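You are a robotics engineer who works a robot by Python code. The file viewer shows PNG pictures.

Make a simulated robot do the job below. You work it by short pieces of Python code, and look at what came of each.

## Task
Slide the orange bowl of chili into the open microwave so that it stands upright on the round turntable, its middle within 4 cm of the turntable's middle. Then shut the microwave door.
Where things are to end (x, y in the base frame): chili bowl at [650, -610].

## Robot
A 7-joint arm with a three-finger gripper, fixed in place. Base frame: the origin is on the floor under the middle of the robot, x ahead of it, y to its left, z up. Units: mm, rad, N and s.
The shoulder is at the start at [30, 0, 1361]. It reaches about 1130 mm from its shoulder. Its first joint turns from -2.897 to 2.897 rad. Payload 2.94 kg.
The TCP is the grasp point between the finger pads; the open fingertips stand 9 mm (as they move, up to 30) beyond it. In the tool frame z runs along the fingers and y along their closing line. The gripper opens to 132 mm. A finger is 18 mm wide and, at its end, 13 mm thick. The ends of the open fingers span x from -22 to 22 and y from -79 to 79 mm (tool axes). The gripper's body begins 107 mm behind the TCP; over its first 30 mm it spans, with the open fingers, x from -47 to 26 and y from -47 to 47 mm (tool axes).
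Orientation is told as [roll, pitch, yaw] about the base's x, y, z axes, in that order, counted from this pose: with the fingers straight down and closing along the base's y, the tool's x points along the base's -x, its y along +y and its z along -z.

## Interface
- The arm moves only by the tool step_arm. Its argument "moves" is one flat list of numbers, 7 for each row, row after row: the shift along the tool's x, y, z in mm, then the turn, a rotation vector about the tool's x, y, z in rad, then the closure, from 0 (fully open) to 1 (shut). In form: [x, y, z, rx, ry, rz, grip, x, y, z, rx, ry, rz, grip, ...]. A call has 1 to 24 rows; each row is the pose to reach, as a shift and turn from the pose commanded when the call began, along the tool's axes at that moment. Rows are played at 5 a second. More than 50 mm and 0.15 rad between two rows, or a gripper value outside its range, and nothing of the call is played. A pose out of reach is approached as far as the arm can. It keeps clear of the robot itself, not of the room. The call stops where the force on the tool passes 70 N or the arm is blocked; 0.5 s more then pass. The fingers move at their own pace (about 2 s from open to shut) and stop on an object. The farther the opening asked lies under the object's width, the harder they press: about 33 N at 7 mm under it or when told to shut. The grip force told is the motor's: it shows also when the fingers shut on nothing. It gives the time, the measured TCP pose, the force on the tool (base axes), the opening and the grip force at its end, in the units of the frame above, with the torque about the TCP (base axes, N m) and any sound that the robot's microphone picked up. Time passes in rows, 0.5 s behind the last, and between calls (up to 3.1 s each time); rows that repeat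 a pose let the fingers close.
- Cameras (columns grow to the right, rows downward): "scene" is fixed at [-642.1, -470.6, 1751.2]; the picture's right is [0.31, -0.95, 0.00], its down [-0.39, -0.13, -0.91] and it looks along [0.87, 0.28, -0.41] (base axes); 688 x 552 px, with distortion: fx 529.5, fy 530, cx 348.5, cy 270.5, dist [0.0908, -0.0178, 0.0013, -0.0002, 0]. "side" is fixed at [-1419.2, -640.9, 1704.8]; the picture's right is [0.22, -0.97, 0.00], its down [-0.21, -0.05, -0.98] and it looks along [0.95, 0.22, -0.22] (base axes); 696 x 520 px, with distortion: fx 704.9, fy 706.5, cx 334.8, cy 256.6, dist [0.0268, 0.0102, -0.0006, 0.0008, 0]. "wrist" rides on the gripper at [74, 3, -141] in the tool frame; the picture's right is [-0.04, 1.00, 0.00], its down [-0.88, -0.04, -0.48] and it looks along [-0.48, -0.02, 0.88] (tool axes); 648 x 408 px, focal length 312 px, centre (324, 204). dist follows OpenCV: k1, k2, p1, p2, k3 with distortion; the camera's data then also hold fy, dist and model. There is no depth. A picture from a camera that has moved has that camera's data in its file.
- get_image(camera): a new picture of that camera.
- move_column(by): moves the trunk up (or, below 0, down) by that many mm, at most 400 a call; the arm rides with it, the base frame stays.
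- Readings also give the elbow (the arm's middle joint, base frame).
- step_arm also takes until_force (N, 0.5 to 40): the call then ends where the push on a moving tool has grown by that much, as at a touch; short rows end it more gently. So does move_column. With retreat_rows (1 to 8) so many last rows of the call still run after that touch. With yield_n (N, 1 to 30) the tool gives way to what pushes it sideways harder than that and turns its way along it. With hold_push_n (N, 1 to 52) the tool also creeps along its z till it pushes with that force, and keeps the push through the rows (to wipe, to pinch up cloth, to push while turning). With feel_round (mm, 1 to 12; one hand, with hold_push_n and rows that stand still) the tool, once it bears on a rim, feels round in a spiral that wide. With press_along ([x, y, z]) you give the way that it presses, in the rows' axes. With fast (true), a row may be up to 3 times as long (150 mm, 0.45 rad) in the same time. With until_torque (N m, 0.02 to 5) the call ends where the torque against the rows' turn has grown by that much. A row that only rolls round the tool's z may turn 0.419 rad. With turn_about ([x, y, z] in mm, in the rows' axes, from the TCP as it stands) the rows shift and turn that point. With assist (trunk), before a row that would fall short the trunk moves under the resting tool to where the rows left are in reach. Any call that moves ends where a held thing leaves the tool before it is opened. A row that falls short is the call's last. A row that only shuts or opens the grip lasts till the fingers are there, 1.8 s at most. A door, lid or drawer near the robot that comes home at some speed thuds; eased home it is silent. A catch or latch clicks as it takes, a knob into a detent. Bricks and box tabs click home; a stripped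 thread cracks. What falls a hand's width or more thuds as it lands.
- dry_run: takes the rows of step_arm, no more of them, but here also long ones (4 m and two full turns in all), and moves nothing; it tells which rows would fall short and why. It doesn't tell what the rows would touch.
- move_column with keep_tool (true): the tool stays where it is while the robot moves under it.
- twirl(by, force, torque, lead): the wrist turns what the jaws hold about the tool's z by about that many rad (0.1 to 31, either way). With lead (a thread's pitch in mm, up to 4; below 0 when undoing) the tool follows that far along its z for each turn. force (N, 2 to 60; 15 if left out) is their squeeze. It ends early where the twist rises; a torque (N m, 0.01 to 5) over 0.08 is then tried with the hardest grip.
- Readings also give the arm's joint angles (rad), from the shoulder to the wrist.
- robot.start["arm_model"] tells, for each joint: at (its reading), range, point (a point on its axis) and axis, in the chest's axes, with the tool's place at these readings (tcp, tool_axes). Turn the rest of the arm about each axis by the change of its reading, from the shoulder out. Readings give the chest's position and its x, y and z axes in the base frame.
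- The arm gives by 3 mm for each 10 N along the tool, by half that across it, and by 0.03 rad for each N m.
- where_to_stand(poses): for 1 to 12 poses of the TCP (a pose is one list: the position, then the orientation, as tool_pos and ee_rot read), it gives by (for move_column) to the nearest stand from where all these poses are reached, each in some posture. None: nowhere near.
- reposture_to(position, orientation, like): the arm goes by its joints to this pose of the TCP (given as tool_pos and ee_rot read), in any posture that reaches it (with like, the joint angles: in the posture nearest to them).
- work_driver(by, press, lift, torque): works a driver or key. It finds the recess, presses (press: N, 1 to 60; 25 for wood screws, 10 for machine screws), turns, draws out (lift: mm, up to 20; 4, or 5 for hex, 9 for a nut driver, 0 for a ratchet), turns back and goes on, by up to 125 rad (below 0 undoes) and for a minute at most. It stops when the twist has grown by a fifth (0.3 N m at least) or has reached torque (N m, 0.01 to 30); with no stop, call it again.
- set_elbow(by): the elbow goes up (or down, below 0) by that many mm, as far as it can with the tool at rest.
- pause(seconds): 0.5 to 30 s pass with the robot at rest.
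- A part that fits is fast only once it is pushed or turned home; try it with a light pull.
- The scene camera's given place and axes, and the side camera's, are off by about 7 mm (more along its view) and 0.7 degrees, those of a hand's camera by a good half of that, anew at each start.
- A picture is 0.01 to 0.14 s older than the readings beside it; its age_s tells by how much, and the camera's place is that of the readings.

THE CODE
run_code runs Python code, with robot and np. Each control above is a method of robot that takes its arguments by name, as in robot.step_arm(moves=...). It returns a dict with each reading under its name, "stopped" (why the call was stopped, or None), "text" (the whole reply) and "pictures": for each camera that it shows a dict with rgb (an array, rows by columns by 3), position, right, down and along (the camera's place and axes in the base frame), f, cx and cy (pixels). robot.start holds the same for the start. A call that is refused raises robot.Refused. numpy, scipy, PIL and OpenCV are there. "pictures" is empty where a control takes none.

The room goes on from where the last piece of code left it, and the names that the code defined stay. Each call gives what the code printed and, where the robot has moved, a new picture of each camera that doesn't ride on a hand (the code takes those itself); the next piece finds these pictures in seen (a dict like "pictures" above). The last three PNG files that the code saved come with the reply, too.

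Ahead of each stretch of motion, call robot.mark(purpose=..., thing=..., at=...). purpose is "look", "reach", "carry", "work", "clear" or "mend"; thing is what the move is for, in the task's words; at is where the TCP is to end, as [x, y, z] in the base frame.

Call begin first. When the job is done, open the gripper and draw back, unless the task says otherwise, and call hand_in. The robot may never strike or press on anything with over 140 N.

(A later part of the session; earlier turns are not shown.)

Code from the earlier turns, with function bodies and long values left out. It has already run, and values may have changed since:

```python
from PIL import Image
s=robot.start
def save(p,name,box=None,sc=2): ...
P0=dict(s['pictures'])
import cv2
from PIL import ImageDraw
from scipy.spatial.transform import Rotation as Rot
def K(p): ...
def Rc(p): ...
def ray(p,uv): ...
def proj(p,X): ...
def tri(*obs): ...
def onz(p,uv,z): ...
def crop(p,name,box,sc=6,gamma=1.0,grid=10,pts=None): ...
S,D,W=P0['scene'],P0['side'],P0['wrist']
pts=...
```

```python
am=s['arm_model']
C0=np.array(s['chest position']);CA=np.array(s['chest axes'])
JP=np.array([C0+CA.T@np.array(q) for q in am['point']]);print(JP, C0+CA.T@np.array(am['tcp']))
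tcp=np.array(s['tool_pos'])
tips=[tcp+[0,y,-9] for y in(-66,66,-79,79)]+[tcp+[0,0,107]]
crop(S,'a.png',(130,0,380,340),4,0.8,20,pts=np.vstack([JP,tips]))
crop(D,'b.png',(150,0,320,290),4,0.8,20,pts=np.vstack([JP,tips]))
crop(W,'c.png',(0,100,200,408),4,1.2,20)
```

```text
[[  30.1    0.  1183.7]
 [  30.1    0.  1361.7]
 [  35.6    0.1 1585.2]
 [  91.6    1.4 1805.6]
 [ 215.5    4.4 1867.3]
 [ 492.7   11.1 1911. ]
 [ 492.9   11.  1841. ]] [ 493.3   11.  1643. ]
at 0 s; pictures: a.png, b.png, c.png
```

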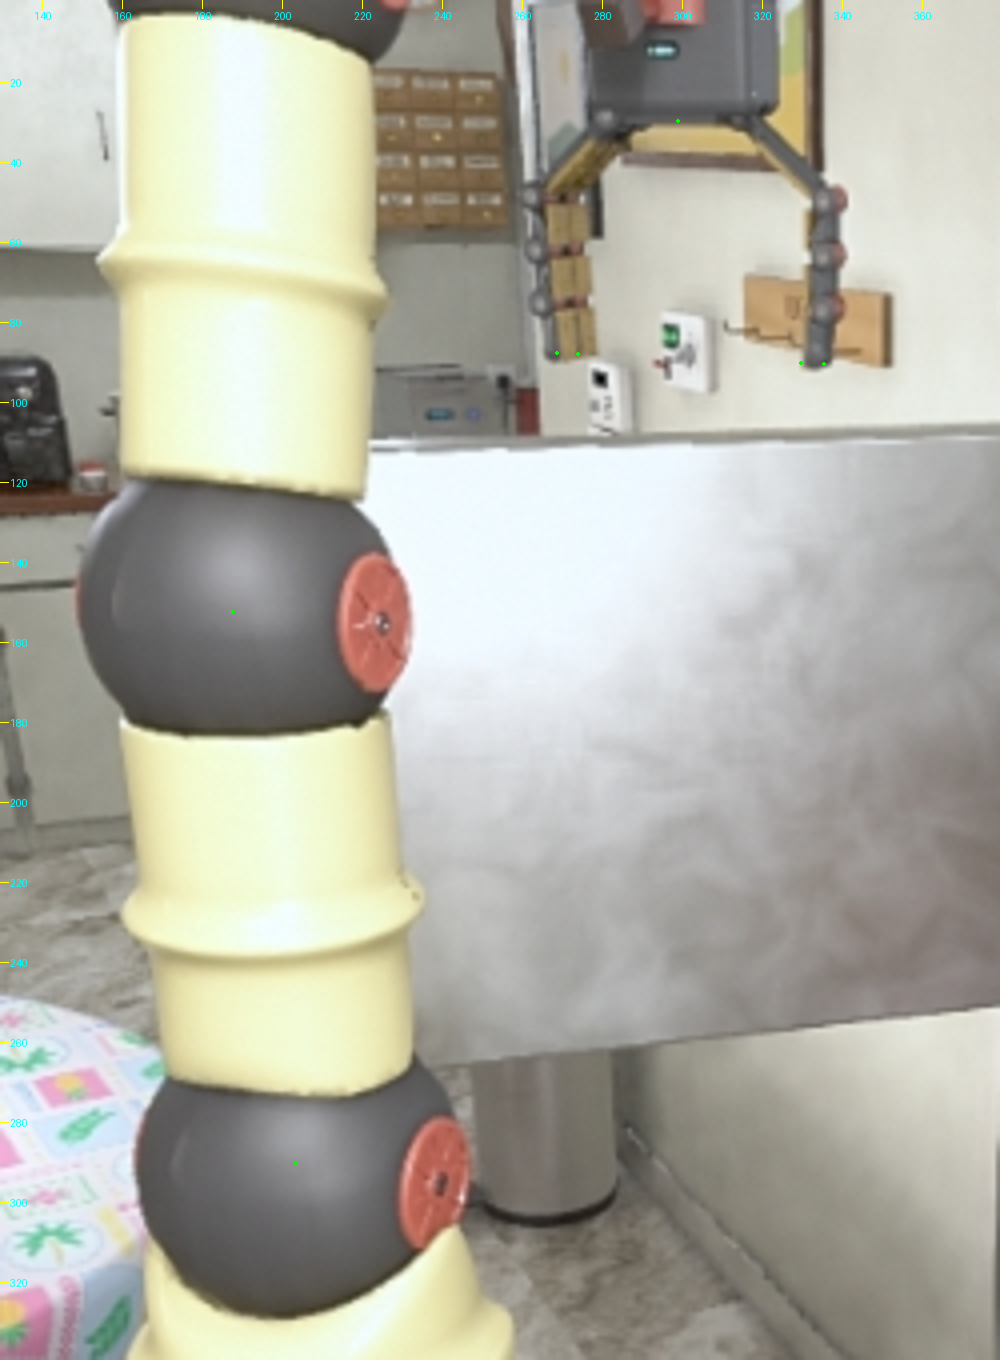

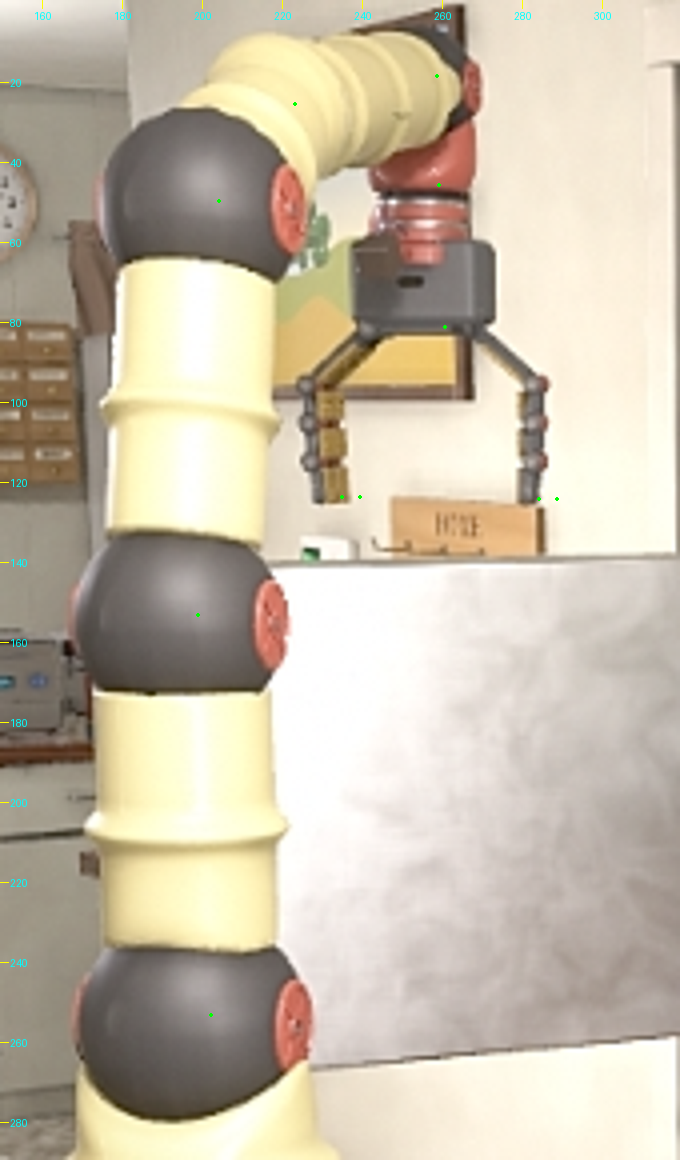

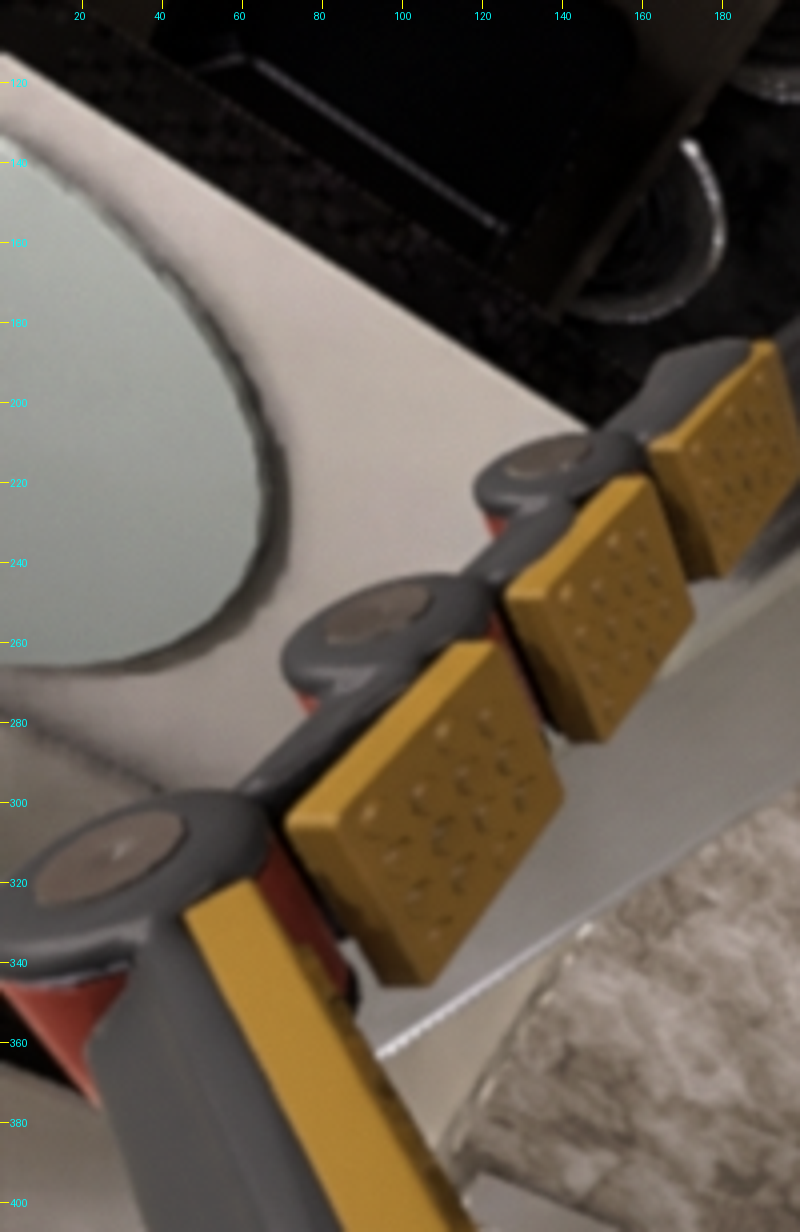

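```python
from scipy.optimize import least_squares
def corr(p,d):
    q=dict(p);R=Rc(p)@Rot.from_rotvec(d[3:]).as_matrix().T
    q['position']=np.array(p['position'])+d[:3];q['right'],q['down'],q['along']=R;return q
def circ(c,r,n=360):
    a=np.linspace(0,2*np.pi,n+1);return np.c_[c[0]+r*np.cos(a),c[1]+r*np.sin(a),np.full(n+1,c[2])]
def dpoly(P,uv):
    uv=np.array(uv,float);A=P[:-1];B=P[1:];d=B-A
    t=np.clip(((uv-A)*d).sum(1)/(d*d).sum(1),0,1);Q=A+t[:,None]*d;e=np.linalg.norm(Q-uv,axis=1);i=e.argmin()
    return e[i]*np.sign(d[i,0]*(uv-A[i])[1]-d[i,1]*(uv-A[i])[0])
def dline(p,A,B,uv):
    return dpoly(proj(p,np.linspace(A,B,30)),uv)
init=dict(ox=640,oy=-290,yaw=-0.84,zf=1290,zt=1560,dep=330,ztop=1650,zb=1245,fn=-40,tl=-20,zl=1600,
 tx=650,ty=-610,tz=1300,tr=150,bx=295,by=-580,bz=995,br=60,bz0=930,br0=48,cap=60,
 pt0=580,pz0=1275,pz1=1590,pt=550,hx=620,hy=-260,da=2.2,dth=40,dz1=1595,dz0=1245)
keys=list(init)
free={'start':[(0,(660.5,292)),(1,(512.5,246.3))],'fan':[(0,(652,322.5)),(1,(511.5,269.3))],
'tray_fl':[(0,(422.5,374.5)),(1,(362.5,364.3)),(2,(203,82))],'pan_bl':[(0,(533.5,359.5)),(1,(458,353)),(2,(125,157))],
'stove_fl':[(0,(346.3,370)),(1,(295,370.3)),(2,(290,81))],'handle':[(0,(326.5,406.5)),(2,(302,49))],'tray_fr':[(0,(559,501)),(1,(466,424))],
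'stove_bl':[(0,(495.5,327)),(1,(429.5,337))]}
fk=list(free);cams0=[S,D,W]
x0=np.r_[np.zeros(18),[init[k] for k in keys],np.concatenate([tri(*[(cams0[i],uv) for i,uv in free[k]])[0] for k in fk])]
def unpack(x):
    cs=[corr(c,x[6*i:6*i+6]) for i,c in enumerate(cams0)]
    g=dict(zip(keys,x[18:18+len(keys)]));F=dict(zip(fk,x[18+len(keys):].reshape(-1,3)));return cs,g,F
def MW(g,t,n,z):
    nn=np.array([np.cos(g['yaw']),np.sin(g['yaw'])]);tt=np.array([nn[1],-nn[0]])
    return np.r_[np.array([g['ox'],g['oy']])+t*tt+n*nn,z]
def DR(g,l,th,z):
    u=np.array([np.cos(g['da']),np.sin(g['da'])]);v=np.array([u[1],-u[0]])
    return np.r_[np.array([g['hx'],g['hy']])+l*u+th*v,z]
def res(x,verbose=False):
    (s_,d_,w_),g,F=unpack(x);cs=(s_,d_,w_);r=[];L=[]
    def add(n,v): r.extend(np.ravel(v));L.append((n,np.round(np.ravel(v),1)))
    for i,(a,b) in enumerate([(7,.009),(7,.009),(4,.005)]): add('prior',np.r_[x[6*i:6*i+3]/a,x[6*i+3:6*i+6]/b]*.7)
    def pt(n,c,X,uv,w=1): add(n,w*(proj(c,X)[0]-uv))
    ax=np.array([-0.0238,0.9997,0])
    pt('c2',s_,JP[1]-ax*g['cap'],(239.3,295));pt('c3',s_,JP[2]-ax*g['cap'],(225,155))
    pt('c2',d_,JP[1]-ax*g['cap'],(223.3,255.7));pt('c3',d_,JP[2]-ax*g['cap'],(218,154.5));pt('c4',d_,JP[3]-ax*g['cap'],(222.5,51))
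    pt('j2',s_,JP[1],(204.5,291.5),.5);pt('j3',s_,JP[2],(189,152.5),.5);pt('j2',d_,JP[1],(197.5,255),.5);pt('j3',d_,JP[2],(194,154.3),.5)
    pt('tip',s_,tcp+[0,-72.5,-9],(333.5,91));pt('tip',d_,tcp+[0,-72.5,-9],(281.5,124.8))
    for n,X,a,b in [('bl',MW(g,0,0,g['zf']),(443.3,228),(374,240)),('tl',MW(g,0,0,g['zt']),(452.3,119.3),(375.3,149.3)),
      ('bbl',MW(g,0,g['dep'],g['zf']),(543,210),(459.5,229.5)),('top',MW(g,g['tl'],g['fn'],g['ztop']),(437,78),(361,118.3)),
      ('topl',MW(g,g['tl'],g['fn'],g['zl']),(436,100),(361,134.5)),('ptl',MW(g,g['pt0'],g['fn'],g['pz1']),(675.5,149.5),(507.7,151.5)),
      ('pbl',MW(g,g['pt0'],g['fn'],g['pz0']),(628,336.5),(501,286)),('pob',MW(g,g['pt'],g['fn'],g['zb']),(616,346),(495.5,295)),
      ('dh',DR(g,0,0,g['dz0']),(434,245.5),(367.5,254)),('dht',DR(g,0,0,g['dz1']),(444.5,105.5),(368.3,137.7))]:
        pt(n,s_,X,a);pt(n,d_,X,b)
    def ln(n,c,A,B,uvs): add(n,[dline(c,A,B,u) for u in uvs])
    A,B=MW(g,-50,0,g['zf']),MW(g,650,0,g['zf'])
    ln('fl',s_,A,B,[(621,315.5)]);ln('fl',d_,A,B,[(496,274.3)]);ln('fl',w_,A,B,[(0,112.5),(136.5,199.5)])
    A,B=MW(g,-50,0,g['zt']),MW(g,650,0,g['zt'])
    ln('ce',s_,A,B,[(660,160)]);ln('ce',d_,A,B,[(501,161)])
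    A,B=MW(g,-50,0,g['zb']),MW(g,650,0,g['zb'])
    ln('bo',s_,A,B,[(615,343.5),(502,283)]);ln('bo',d_,A,B,[(495,292.5),(400,265.5)]);ln('bo',w_,A,B,[(0,90),(136,180)])
    A,B=DR(g,-50,0,g['dz1']),DR(g,650,0,g['dz1'])
    ln('dt',s_,A,B,[(222,111.5),(379,108)]);ln('dt',d_,A,B,[(218,141),(319,139)]);ln('dt',w_,A,B,[(400,89.5),(305,159),(525,1)])
    A,B=DR(g,-50,g['dth'],g['dz1']),DR(g,650,g['dth'],g['dz1'])
    ln('dto',w_,A,B,[(95,362.5),(145,332),(640,2),(450,132.5)])
    A,B=DR(g,-50,0,g['dz0']),DR(g,650,0,g['dz0'])
    ln('db',s_,A,B,[(240,265.5),(379,251)]);ln('db',d_,A,B,[(228,266.3),(319,258.7)]);ln('db',w_,A,B,[(224,159),(337,64)])
    Ct=circ((g['tx'],g['ty'],g['tz']),g['tr'])
    for c,uvs in [(s_,[(508.3,241),(520,230),(570,226),(600,229.5),(638,243),(600,272.3),(560,267),(525,257),(630,271)]),(d_,[(426.5,245),(470,235.5),(495,236),(460,255),(490,256.5)]),(w_,[(0,135),(24,153),(50,182),(64,220),(55,250),(30,264.5),(5,265.5)])]:
        Pp=proj(c,Ct);add('tt',[dpoly(Pp,u) for u in uvs])
    Cb=circ((g['bx'],g['by'],g['bz']),g['br'])
    for c,uvs in [(s_,[(516,430),(537,416),(570,426),(582,444),(562,459.3),(530,449.3),(520,440),(574,456)]),(d_,[(436.5,383),(459,375),(485.5,386.5),(464,394.5),(476,378),(445,391)]),(w_,[(10.5,0),(25,19.5),(50,30),(62,26),(68.5,12),(68.5,0)])]:
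        Pp=proj(c,Cb);add('bowl',[dpoly(Pp,u) for u in uvs])
    Cb=circ((g['bx'],g['by'],g['bz0']),g['br0'])
    for c,uvs in [(s_,[(521,461),(530,471),(553,478.5),(566,475)]),(d_,[(461,415),(477,412),(448,413)]),(w_,[(82.5,8),(77,20)])]:
        Pp=proj(c,Cb);add('bowl0',[dpoly(Pp,u) for u in uvs])
    for k in fk:
        for i,uv in free[k]: pt(k,cs[i],F[k],uv)
    add('trayz',[(F['tray_fl'][2]-F['tray_fr'][2])/2,(F['stove_fl'][2]-F['stove_bl'][2])/3])
    if verbose:
        for l in L: print(*l,end='; ')
    return np.array(r)
sol=least_squares(res,x0,x_scale='jac',loss='soft_l1',max_nfev=60)
res(sol.x,True)
cs,G,F=unpack(sol.x);print();print({k:round(v,3 if k in('yaw','da') else 1) for k,v in G.items()});print(F)
print(np.round(sol.x[:18].reshape(3,6)*[1,1,1,1000,1000,1000],1))
```

```text
prior [ 0.   0.5 -0.6  0.1 -0.5 -0.1]; prior [-0.  -0.8 -0.3  0.4 -0.1 -0.3]; prior [ 0.2 -0.2 -2.2  0.3 -0.1 -0.5]; c2 [-1.8  0.3]; c3 [ 0.8 -0.1]; c2 [-1.6 -0.1]; c3 [0.4 0.3]; c4 [ 0.7 -0.2]; j2 [ 0.2 -0.4]; j3 [ 0.3 -0.2]; j2 [-0.2 -0.2]; j3 [-0.4  0.1]; tip [0.4 0.2]; tip [-0.4  0.8]; bl [0.  0.3]; bl [0.3 0.1]; tl [-0.  -0.3]; tl [-0.3 -0.2]; bbl [-0.1  0. ]; bbl [ 0.  -0.5]; top [0.2 0. ]; top [ 0.1 -0. ]; topl [-0.3 -0.2]; topl [0.  0.3]; ptl [-0.1 -0.3]; ptl [0.5 0.4]; pbl [-0.3 -0.3]; pbl [0.6 0.3]; pob [-0.6  0.2]; pob [0.4 1.7]; dh [ 0.2 -0.7]; dh [-0.2 -0.1]; dht [ 0.2 -0.8]; dht [-0.4 -0.2]; fl [-0.1]; fl [-0.]; fl [-0.2  0.5]; ce [-0.3]; ce [0.]; bo [4.5 4.7]; bo [-0.5  2. ]; bo [-1.1 -0.6]; dt [ 1.4 -0.4]; dt [ 0.4 -0.2]; dt [-0.4 -0.8  2.3]; dto [-0.8  1.2 -2.   2.5]; db [1. 0.]; db [ 0.3 -0.4]; db [ 0.8 -1.3]; tt [ 0.  -0.3 -0.1  0.6 -0.2 -0.5 -1.   0.2  0. ]; tt [-0.2 -0.4  0.2  0.4  0.4]; tt [ 0.1  0.2  0.4 -0.4 -0.3  0.6 -0. ]; bowl [ 0.1  0.2  0.9  0.1  0.3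 -0.2 -0.1 -0.4]; bowl [-0.3  0.   0.2  0.4  0.1  0.2]; bowl [-0.9 -0.1  0.1  0.1 -0.5  0.3]; bowl0 [ 0.1  0.1 -0.2  0.2]; bowl0 [-0.3  0.1  0.3]; bowl0 [ 0.1 -0.4]; start [-0.  0.]; start [ 0. -0.]; fan [ 0.1 -0.1]; fan [-0.1  0.1]; tray_fl [-0.   0.3]; tray_fl [-0.1  0.3]; tray_fl [0.  0.3]; pan_bl [-0.2 -0.4]; pan_bl [0.6 0.2]; pan_bl [ 0.1 -0.2]; stove_fl [-0.   0.1]; stove_fl [-0.4 -0.3]; stove_fl [-0.3  0.1]; handle [-0.  0.]; handle [-0.  0.]; tray_fr [-0.1  0.5]; tray_fr [ 0.1 -2.7]; stove_bl [ 0.2 -0.6]; stove_bl [-0.2  1.3]; trayz [ 0.4 -0.2]; 
{'ox': np.float64(708.1), 'oy': np.float64(-291.4), 'yaw': np.float64(-0.79), 'zf': np.float64(1274.8), 'zt': np.float64(1554.9), 'dep': np.float64(349.9), 'ztop': np.float64(1645.5), 'zb': np.float64(1226.6), 'fn': np.float64(-22.5), 'tl': np.float64(-42.4), 'zl': np.float64(1596.4), 'tx': np.float64(642.1), 'ty': np.float64(-609.9), 'tz': np.float64(1285.9), 'tr': np.float64(151.5), 'bx': np.float64(322.5), 'by': np.float64(-584.8), 'bz': np.float64(981.6), 'br': np.float64(62.5), 'bz0': np.float64(917.7), 'br0': np.float64(48.2), 'cap': np.float64(58.5), 'pt0': np.float64(568.6), 'pz0': np.float64(1256.8), 'pz1': np.float64(1579.9), 'pt': np.float64(551.2), 'hx': np.float64(678.5), 'hy': np.float64(-274.6), 'da': np.float64(2.173), 'dth': np.float64(36.1), 'dz1': np.float64(1590.7), 'dz0': np.float64(1236.8)}
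{'start': array([ 246.3, -695.4, 1365.4]), 'fan': array([ 248.3, -695.4, 1309.5]), 'tray_fl': array([ 512.6, -291.3,  939.2]), 'pan_bl': array([ 699.3, -561.4,  928. ]), 'stove_fl': array([524.7, -79.3, 900.1]), 'handle': array([453.8, -46.1, 822.8]), 'tray_fr': array([ 199.1, -605.4,  938.4]), 'stove_bl': array([ 899.7, -452.7,  900.8])}
[[  0.1   5.   -6.3   1.7  -6.1  -1.5]
 [ -0.3  -7.9  -3.2   5.6  -1.8  -3.8]
 [  1.1  -1.  -12.4   2.5  -1.   -3.3]]
at 0 s; pictures: none, as the robot has not moved
```

```python
Sc,Dc,Wc=cs
for n,o in {'pan_fr':[(Sc,(537,409)),(Dc,(453,373)),(Wc,(71,45))],'pan_fl':[(Sc,(472,361)),(Dc,(406,353)),(Wc,(158,107))]}.items(): print(n,tri(*o))
print('tray br',onz(Sc,(687,440),939),onz(Dc,(571,388),939))
for uv in [(640,2),(590,42),(647,12),(615,32)]:
    X=onz(Wc,uv,G['dz1']);d=X[:2]-[G['hx'],G['hy']];print(uv,X,d@[np.cos(G['da']),np.sin(G['da'])],d@[np.sin(G['da']),-np.cos(G['da'])])
crop(W,'a.png',(500,0,648,100),8,0.9)
R0=np.diag([-1.,1,-1])
def Rof(e): return Rot.from_euler('xyz',e).as_matrix()@R0
def eul(R): return Rot.from_matrix(R@R0).as_euler('xyz')
q0=np.array(am['at']);AP=np.array(am['point']);AX=np.array(am['axis']);AX/=np.linalg.norm(AX,axis=1)[:,None];RG=np.array(am['range'])
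def fk_(q,C=C0):
    R=np.eye(3);t=np.zeros(3);J=[]
    for i in range(7):
        J.append(R@AP[i]+t);Ri=Rot.from_rotvec(AX[i]*(q[i]-q0[i])).as_matrix()
        t=t+R@(AP[i]-Ri@AP[i]);R=R@Ri
    return C+CA.T@(R@np.array(am['tcp'])+t),CA.T@R@np.array(am['tool_axes']).T,C+np.array(J)@CA
def ik(p,R,qs,C=C0,w=1):
    f=lambda q:np.r_[fk_(q,C)[0]-p,300*Rot.from_matrix(fk_(q,C)[1]@R.T).as_rotvec(),w*(q-qs)]
    r=least_squares(f,np.clip(qs,RG[:,0]+1e-3,RG[:,1]-1e-3),bounds=(RG[:,0],RG[:,1]));return r.x,np.linalg.norm(r.fun[:6])
def Rt(yaw,th,roll=0): return Rof([0,-(np.pi/2-np.radians(th)),np.radians(yaw)])@Rot.from_rotvec([0,0,np.radians(roll)]).as_matrix()
def rows_of(poses,grips,p0,Rb):
    out=[]
    for (p,R),g in zip(poses,grips): out+=list(Rb.T@(np.array(p)-p0))+list(Rot.from_matrix(Rb.T@R).as_rotvec())+[g]
    return [float(v) for v in out]
from scipy.interpolate import BSpline
def curve(ctrl,n=400):
    c=np.array(ctrl,float);k=min(3,len(c)-1);t=np.r_[np.zeros(k),np.linspace(0,1,len(c)-k+1),np.ones(k)]
    return BSpline(t,c,k)(np.linspace(0,1,n))
def timed(cv,N,ramp=3,rw=5.0):
    # cv: x,y,z,angles in degrees; equal steps with eased ends
    d=np.maximum(np.linalg.norm(np.diff(cv[:,:3],axis=0),axis=1),rw*np.linalg.norm(np.diff(cv[:,3:],axis=0),axis=1));L=np.r_[0,np.cumsum(d)]
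    ra,rb=(ramp,ramp) if np.isscalar(ramp) else ramp
    v=np.minimum(1,np.minimum((np.arange(N)+1)/(ra+1),(N-np.arange(N))/(rb+1)));u=np.cumsum(v)/v.sum()*L[-1]
    return np.array([np.interp(u,L,cv[:,j]) for j in range(cv.shape[1])]).T
B=np.array([322.5,-584.8,958.]);Rg=Rt(-63,30);pre=B-140*Rg[:,2];print(pre)
cv=curve([[*tcp,0,90],[480,-110,1645,-12,88],[400,-300,1610,-36,78],[290,-420,1330,-58,50],[*(pre+[-15,30,110]),-63,34],[*pre,-63,30]])
T=timed(cv,24,2);print(np.linalg.norm(np.diff(np.vstack([tcp,T[:,:3]]),axis=0),axis=1))
poses=[(t[:3],Rt(t[3],t[4])) for t in T]
q=q0.copy()
def mw(X): d=np.array(X)[...,:2]-[G['ox'],G['oy']];c,s_=np.cos(G['yaw']),np.sin(G['yaw']);return np.stack([d@[s_,-c],d@[c,s_],np.array(X)[...,2]],-1)
def dr(X): d=np.array(X)[...,:2]-[G['hx'],G['hy']];c,s_=np.cos(G['da']),np.sin(G['da']);return np.stack([d@[c,s_],d@[s_,-c],np.array(X)[...,2]],-1)
for p,R in poses:
    q,e=ik(p,R,q);print(p,np.round(q*57.3),round(e,1),'door',dr(p+R@[0,79,9])[1:],'mw n',round(mw(p)[1]),'elbow',fk_(q)[2][3])
mv=rows_of(poses,[0]*24,tcp,Rof(s['ee_rot']))
print(robot.dry_run(moves=mv)['text'])
```

```text
pan_fr (array([ 416.4, -561.6,  973.4]), [array([-1.4,  0.1]), array([0.6, 0.1]), array([-0.8,  0.2])])
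pan_fl (array([ 563.9, -409.5,  968.5]), [array([0.3, 1.9]), array([-1.3, -0.9]), array([-1.,  1.])])
tray br [ 464.5 -865.6  939. ] [ 463.3 -871.7  939. ]
(640, 2) [ 417.4  167.  1590.7] 511.7969080315585 35.02190509128157
(590, 42) [ 433.6  149.  1590.7] 487.8195541693959 38.25197254884606
(647, 12) [ 421.8  172.2 1590.7] 513.6084893513483 41.54954174608961
(615, 32) [ 429.7  159.9 1590.7] 499.0365005911478 41.19729648568081
[ 267.5 -476.8 1028. ]
[14.1 28.1 42.2 42.2 42.2 42.2 42.2 42.2 42.2 42.2 42.2 42.2 42.2 42.2 42.2 42.2 42.2 42.2 42.2 42.2 42.2 42.2 28.1 14.1]
[ 497.1   -2.1 1640.7] [ 0.  2.  2. 77. -0. 98.  1.] 0.0 door [  51.3 1631.7] mw n -354 elbow [  94.2   -0.3 1805.2]
[ 491.8  -29.7 1641. ] [ 4.  1.  2. 78. -0. 98.  1.] 0.0 door [  34.4 1632. ] mw n -338 elbow [  86.9   -3.7 1806.1]
[ 482.3  -70.8 1639.7] [ 9. -1.  3. 80.  0. 96. -0.] 0.0 door [   8.  1630.7] mw n -316 elbow [  75.7   -7.2 1807.2]
[ 470.9 -111.3 1635.7] [14. -2.  3. 82.  0. 94. -1.] 0.0 door [ -19.8 1626.8] mw n -295 elbow [  64.1   -8.6 1808. ]
[ 457.6 -150.7 1628.7] [20. -4.  4. 84.  0. 91. -2.] 0.0 door [ -48.9 1619.8] mw n -276 elbow [  52.5   -7.9 1808.5]
[ 442.8 -188.7 1618. ] [25. -6.  5. 87.  0. 87. -2.] 0.0 door [ -78.7 1609.1] mw n -260 elbow [  40.8   -5.  1808.5]
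[ 426.6 -224.7 1603. ] [30. -8.  6. 90.  0. 83. -3.] 0.0 door [-109.  1594.1] mw n -245 elbow [  29.7    0.2 1808. ]
[ 409.7 -257.9 1583.2] [ 35. -11.   8.  94.   1.  77.  -3.] 0.0 door [-138.9 1574.4] mw n -234 elbow [  19.4    7.4 1806.9]
[ 392.8 -287.7 1558.6] [ 39. -13.   9.  98.   1.  70.  -3.] 0.0 door [-167.5 1549.9] mw n -225 elbow [  10.7   15.6 1805.1]
[ 376.3 -313.7 1529.7] [ 43. -16.  12. 103.   1.  62.  -3.] 0.0 door [-194.3 1521.2] mw n -218 elbow [   4.1   24.  1802.8]
[ 360.6 -336.3 1497.7] [ 46. -18.  14. 107.   1.  54.  -3.] 0.0 door [-218.9 1489.4] mw n -213 elbow [   0.1   31.2 1800.1]
[ 345.6 -355.8 1463.4] [ 49. -20.  17. 112.   2.  45.  -3.] 0.0 door [-241.6 1455.3] mw n -209 elbow [  -1.1   35.9 1797.1]
[ 331.5 -372.6 1427.4] [ 52. -22.  20. 116.   2.  35.  -3.] 0.0 door [-262.3 1419.6] mw n -207 elbow [   0.9   36.9 1794. ]
[ 318.3 -387.2 1390. ] [ 54. -23.  24. 120.   2.  25.  -4.] 0.0 door [-281.4 1382.5] mw n -206 elbow [   6.2   32.8 1790.7]
[ 305.9 -399.9 1351.7] [ 56. -23.  28. 123.   4.  15.  -5.] 0.0 door [-298.9 1344.6] mw n -206 elbow [  15.    22.4 1786.7]
[ 294.4 -411.1 1312.7] [ 58. -25.  37. 123.  10.   5. -11.] 0.0 door [-314.9 1305.9] mw n -206 elbow [  24.5    8.8 1774.7]
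[ 283.9 -421.  1273. ] [ 59. -21.  38. 126.  -6.  -8.   5.] 0.0 door [-329.4 1266.6] mw n -206 elbow [  43.1  -21.9 1771.9]
[ 275.1 -430.1 1232.7] [ 61. -18.  44. 126.  -2. -19.   2.] 0.0 door [-342.2 1226.7] mw n -206 elbow [  61.5  -56.2 1756.8]
[ 268.2 -438.8 1192. ] [ 62. -15.  51. 124.  -2. -31.   1.] 0.0 door [-353.1 1186.3] mw n -205 elbow [  81.5  -96.4 1734. ]
[ 263.8 -447.5 1150.9] [ 63. -10.  57. 119.  -1. -41.   0.] 0.0 door [-361.9 1145.6] mw n -202 elbow [ 101.1 -138.3 1702.4]
[ 262.2 -456.5 1109.7] [ 63.  -4.  63. 114.  -1. -49.   0.] 0.0 door [-368.6 1104.7] mw n -197 elbow [ 118.8 -177.7 1663.6]
[ 263.4 -466.2 1068.7] [ 64.   3.  68. 107.  -1. -56.   0.] 0.0 door [-373.2 1063.9] mw n -189 elbow [ 134.2 -211.8 1620.3]
[ 265.8 -473.2 1041.5] [ 64.   8.  70. 102.  -1. -60.   0.] 0.0 door [-375.2 1036.9] mw n -182 elbow [ 143.  -230.9 1590.5]
[ 267.5 -476.8 1028. ] [ 64.  10.  71. 100.  -1. -61.  -0.] 0.0 door [-375.9 1023.5] mw n -178 elbow [ 147.1 -239.3 1575.5]
would fall short: row 17, 18, 19, 20, 21, 22, 23, 24 (row 17: the arm would meet the robot's body; short by 35.0 mm and 0.052 rad; another posture of the arm reaches the last pose; with assist the robot looks for a place from which the rows are in reach)
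at 0 s; pictures: scene, side, a.png
```

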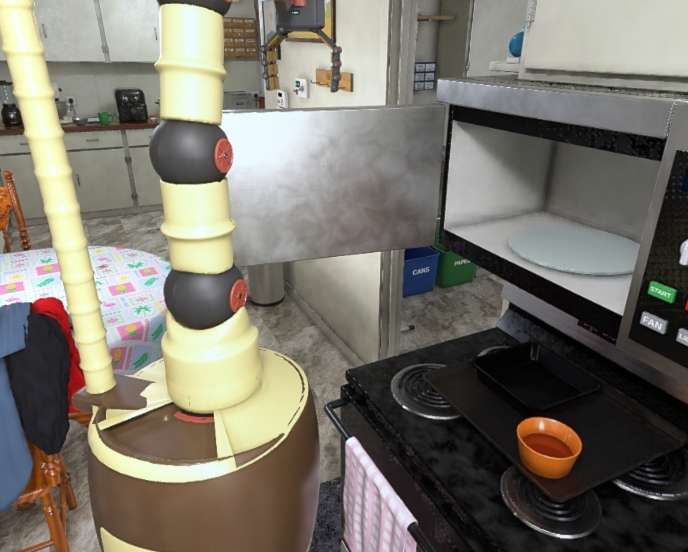

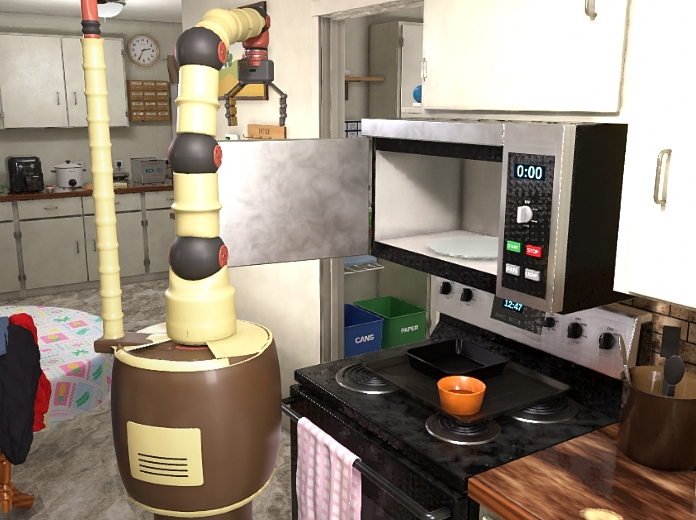

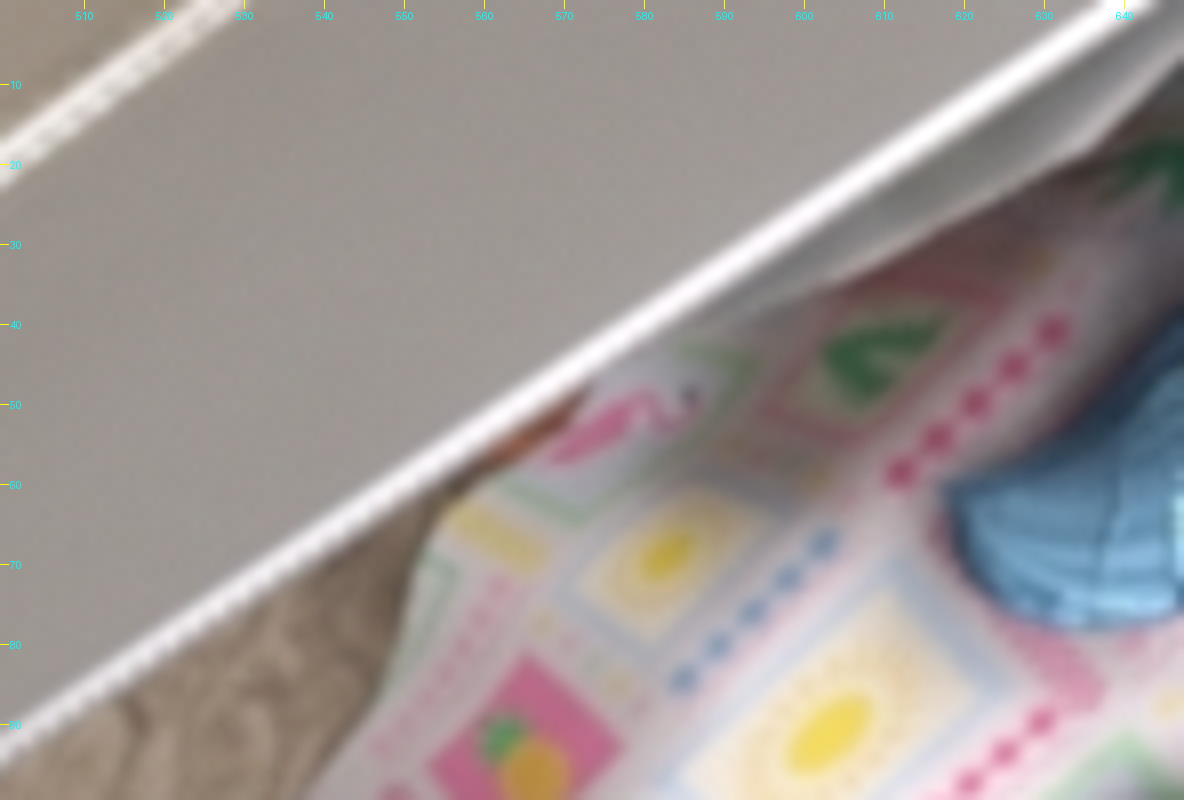

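```python
def cyl(r,az,z,th,yaw=None): return [30+r*np.cos(np.radians(az)),r*np.sin(np.radians(az)),z,az if yaw is None else yaw,th]
def plan(ctrl,N=24,ramp=2):
    T=timed(curve(ctrl),N,ramp);return T,[(t[:3],Rt(t[3],t[4])) for t in T]
Rs=Rof(s['ee_rot'])
cands={
'a':[[*tcp,0,90],cyl(490,-13,1645,88),cyl(520,-38,1600,80),cyl(545,-60,1330,62),cyl(535,-63.5,1130,40),[*pre,-63,30]],
'b':[[*tcp,0,90],cyl(490,-13,1645,90),cyl(520,-38,1600,88),cyl(545,-60,1330,80),cyl(535,-63.5,1130,52),[*pre,-63,30]],
'c':[[*tcp,0,90],cyl(490,-13,1645,88),cyl(540,-38,1600,76),cyl(590,-60,1330,55),cyl(570,-63.5,1130,38),[*(B-110*Rg[:,2]),-63,30]],
}
for k,c in cands.items():
    T,poses=plan(c);print(k,robot.dry_run(moves=rows_of(poses,[0]*24,tcp,Rs))['text'])
print(robot.where_to_stand(poses=[[*pre,*eul(Rg)],[*B,*eul(Rg)],[648,-610,1330,*eul(Rt(-45,30))]]))
```

```text
a would fall short: row 19, 20, 21, 22, 23, 24 (row 19: the arm would meet the robot's body; short by 27.0 mm and 0.052 rad; another posture of the arm reaches the last pose; with assist the robot looks for a place from which the rows are in reach)
b would fall short: row 21, 22, 23, 24 (row 21: the arm would meet the robot's body; short by 41.0 mm and 0.122 rad; another posture of the arm reaches the last pose; with assist the robot looks for a place from which the rows are in reach)
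c would fall short: row 19, 20, 21, 22, 23, 24 (row 19: the arm would meet the robot's body; short by 47.0 mm and 0.07 rad; another posture of the arm reaches the last pose; with assist the robot looks for a place from which the rows are in reach)
{'stopped': None, 'text': 'by: 0.0', 'by': 0.0, 'pictures': {}}
at 0 s; pictures: scene, side
```

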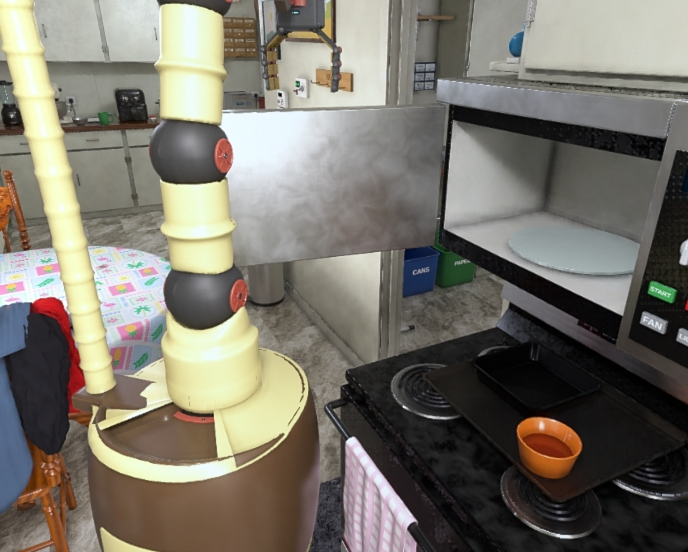

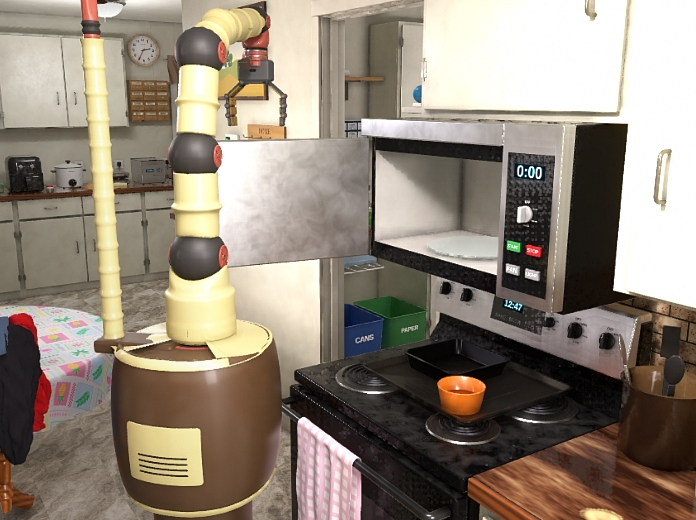

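```python
import re
def probe(c,N=24,tag=''):
    T,poses=plan(c,N);t=robot.dry_run(moves=rows_of(poses,[0]*N,tcp,Rs))['text']
    m=re.search(r'row (\d+):',t)
    if m:
        i=int(m.group(1))-1;q=q0.copy()
        for p,R in poses[:i+1]: q,e=ik(p,R,q)
        wr=p-268*R[:,2];print(tag,'FAIL',T[i],'wrist r,z',round(np.hypot(wr[0]-30,wr[1])),round(wr[2]),np.round(q*57.3),t[t.index('('):][:130])
    else: print(tag,t)
for k,c in cands.items(): probe(c,tag=k)
for r in (500,560,620,700):
  for th in (90,70,50,30):
    probe([[*tcp,0,90],cyl(490,-13,1645,90),cyl(r,-38,1600,(90+th)/2),cyl(r,-60,1330,th),cyl(r,-63.5,1130,th),cyl(r,-63.5,960,th)],tag=f'r{r} th{th}')
```

```text
a FAIL [ 284.5 -471.6 1199.3  -61.6   47.4] wrist r,z 354 1396 [ 62.  -8.  42. 119.  -0. -15.   0.] (row 19: the arm would meet the robot's body; short by 27.0 mm and 0.052 rad; another posture of the arm reaches the last pose; wi
b FAIL [ 272.1 -476.8 1113.   -62.9   46.6] wrist r,z 351 1308 [ 63.   0.  50. 114.  -0. -28.   0.] (row 21: the arm would meet the robot's body; short by 41.0 mm and 0.122 rad; another posture of the arm reaches the last pose; wi
c FAIL [ 300.3 -504.7 1190.   -61.7   43.2] wrist r,z 377 1374 [ 62.  -5.  46. 113.  -0. -21.   0.] (row 19: the arm would meet the robot's body; short by 47.0 mm and 0.07 rad; another posture of the arm reaches the last pose; wit
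r500 th90 every row is in reach
r500 th70 every row is in reach
r500 th50 FAIL [ 273.2 -434.1 1231.3  -60.7   51.1] wrist r,z 329 1440 [ 61. -15.  39. 123.  -0.  -6.   0.] (row 17: the arm would meet the robot's body; short by 14.0 mm and 0.017 rad; another posture of the arm reaches the last pose; wi
r500 th30 FAIL [ 309.3 -406.  1359.5  -55.4   37.1] wrist r,z 279 1521 [ 56. -28.  33. 129.  -1.  -7.   1.] (row 14: the arm would meet the robot's body; short by 44.0 mm and 0.07 rad; another posture of the arm reaches the last pose; wit
r560 th90 every row is in reach
r560 th70 every row is in reach
r560 th50 FAIL [ 288.8 -495.7 1147.3  -62.4   50.3] wrist r,z 388 1353 [ 62.   1.  43. 113.  -0. -17.   0.] (row 19: the arm would meet the robot's body; short by 32.0 mm and 0.017 rad; another posture of the arm reaches the last pose; wi
r560 th30 FAIL [ 346.6 -451.4 1368.8  -54.9   37.7] wrist r,z 339 1533 [ 55. -20.  32. 121.  -1.  -5.   1.] (row 14: the arm would meet the robot's body; short by 18.0 mm and 0.035 rad; another posture of the arm reaches the last pose; wi
r620 th90 every row is in reach
r620 th70 every row is in reach
r620 th50 every row is in reach
r620 th30 FAIL [ 366.7 -511.3 1337.7  -56.6   35.7] wrist r,z 395 1494 [ 57. -10.  33. 115.  -0. -12.   0.] (row 15: the arm would meet the robot's body; short by 32.0 mm and 0.035 rad; another posture of the arm reaches the last pose; wi
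r700 th90 every row is in reach
r700 th70 every row is in reach
r700 th50 every row is in reach
r700 th30 FAIL [ 379.9 -600.9 1262.8  -59.7   32.4] wrist r,z 469 1407 [ 60.   5.  37. 103.  -0. -23.   0.] (row 17: the arm would meet the robot's body; short by 35.0 mm and 0.017 rad; another posture of the arm reaches the last pose; wi
at 0 s; pictures: scene, side
```

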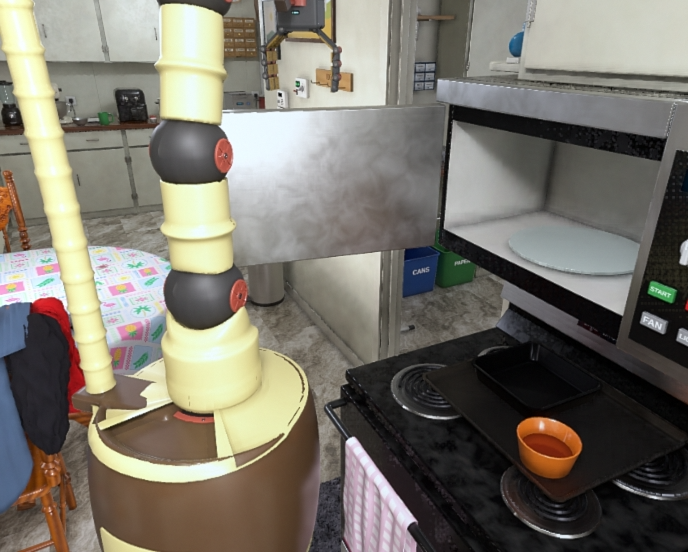

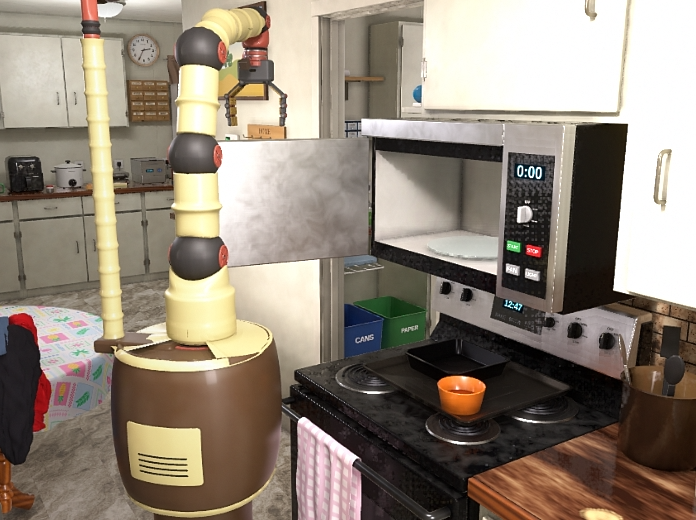

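```python
def seq(way,tag='',show=True):
    poses=[(np.array(w[:3],float),Rt(*w[3:])) for w in way]
    try: t=robot.dry_run(moves=rows_of(poses,[0]*len(poses),tcp,Rs))['text']
    except robot.Refused as e: t='REF '+str(e)
    if show: print(tag,t[:170])
    return t
TT=np.array([647,-610,1326.])
def full(yaw,th,yaw2=-45,th2=None,back=130,roll=0,N=10):
    th2=th if th2 is None else th2
    z=Rt(yaw,th)[:,2];pre=B-back*z;z2=Rt(yaw2,th2)[:,2];h2=z2*[1,1,0]/np.linalg.norm(z2[:2])
    c=[[*tcp,0,90,0],cyl(490,-13,1645,88,yaw*.2)+[roll*.15],cyl(520,-38,1600,80,yaw*.6)+[roll*.45],cyl(545,-60,1330,62,yaw*.9)+[roll*.8],cyl(535,-63.5,1130,th+10,yaw)+[roll],[*pre,yaw,th,roll]]
    w=[list(t) for t in timed(curve(c),N,0)]
    w+=[[*B,yaw,th,roll],[*(B+[-20,30,80]),yaw,th,roll],[*(B+[-10,90,220]),yaw,th,roll],[360,-440,1350,(yaw+yaw2)/2,(th+th2)/2,roll],[*(TT-250*h2+[0,0,30]),yaw2,th2,roll],[*(TT+[0,0,25]),yaw2,th2,roll],[*TT,yaw2,th2,roll]]
    return w
for yaw in (-35,-45,-54,-63,-75,-90):
    for th in (20,30,40):
        seq(full(yaw,th),f'yaw{yaw} th{th}')
```

```text
yaw-35 th20 would fall short: row 15, 16, 17 (row 15: the arm would meet the robot's body; short by 46.0 mm and 0.035 rad; another posture of the arm reaches the last pose; with assi
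yaw-35 th30 would fall short: row 15, 16 (row 15: the arm would meet the robot's body; short by 25.0 mm and 0.017 rad; another posture of the arm reaches the last pose; with assist t
yaw-35 th40 would fall short: row 16, 17 (row 16: joint 5 at its end (1 is at the shoulder); short by 82.0 mm and 0.0 rad; another posture of the arm reaches the last pose; with assi
yaw-45 th20 would fall short: row 10, 15, 16, 17 (row 10: joint 3, 7 at its end (1 is at the shoulder); short by 23.0 mm and 0.035 rad; another posture of the arm reaches the last po
yaw-45 th30 would fall short: row 15, 16 (row 15: the arm would meet the robot's body; short by 41.0 mm and 0.0 rad; another posture of the arm reaches the last pose; with assist the
yaw-45 th40 would fall short: row 16, 17 (row 16: the arm can't take that pose from this posture; short by 103.0 mm and 0.0 rad; another posture of the arm reaches the last pose; wit
yaw-54 th20 would fall short: row 8, 10, 11, 13, 14, 15, 16, 17 (row 8: the arm would meet the robot's body; short by 48.0 mm and 0.105 rad; another posture of the arm reaches the la
yaw-54 th30 would fall short: row 9, 15, 16, 17 (row 9: the arm would meet the robot's body; short by 96.0 mm and 0.175 rad; another posture of the arm reaches the last pose; with as
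yaw-54 th40 would fall short: row 9, 16, 17 (row 9: the arm would meet the robot's body; short by 32.0 mm and 0.035 rad; another posture of the arm reaches the last pose; with assist
yaw-63 th20 would fall short: row 8, 9, 10, 11, 12, 13, 14, 15, 16, 17 (row 8: the arm would meet the robot's body; short by 68.0 mm and 0.157 rad; another posture of the arm reaches
yaw-63 th30 would fall short: row 8, 9, 10, 11, 12, 13, 14, 15, 16, 17 (row 8: the arm would meet the robot's body; short by 19.0 mm and 0.035 rad; another posture of the arm reaches
yaw-63 th40 would fall short: row 9, 10, 11, 12, 13, 14, 15, 16, 17 (row 9: the arm would meet the robot's body; short by 51.0 mm and 0.07 rad; another posture of the arm reaches the
yaw-75 th20 would fall short: row 8, 10, 11, 15, 16 (row 8: the arm would meet the robot's body; short by 61.0 mm and 0.157 rad; another posture of the arm reaches the last pose; wit
yaw-75 th30 would fall short: row 8 (row 8: the arm would meet the robot's body; short by 12.0 mm and 0.017 rad; another posture of the arm reaches the last pose; with assist the rob
yaw-75 th40 would fall short: row 9, 16 (row 9: the arm would meet the robot's body; short by 57.0 mm and 0.087 rad; another posture of the arm reaches the last pose; with assist the
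yaw-90 th20 would fall short: row 15, 16 (row 15: joint 3, 5 at its end (1 is at the shoulder); short by 7.0 mm and 0.035 rad; another posture of the arm reaches the last pose; with 
yaw-90 th30 every row is in reach
yaw-90 th40 would fall short: row 16 (row 16: the arm can't take that pose from this posture; short by 103.0 mm and 0.0 rad; another posture of the arm reaches the last pose; with as
at 0 s; pictures: scene, side
```

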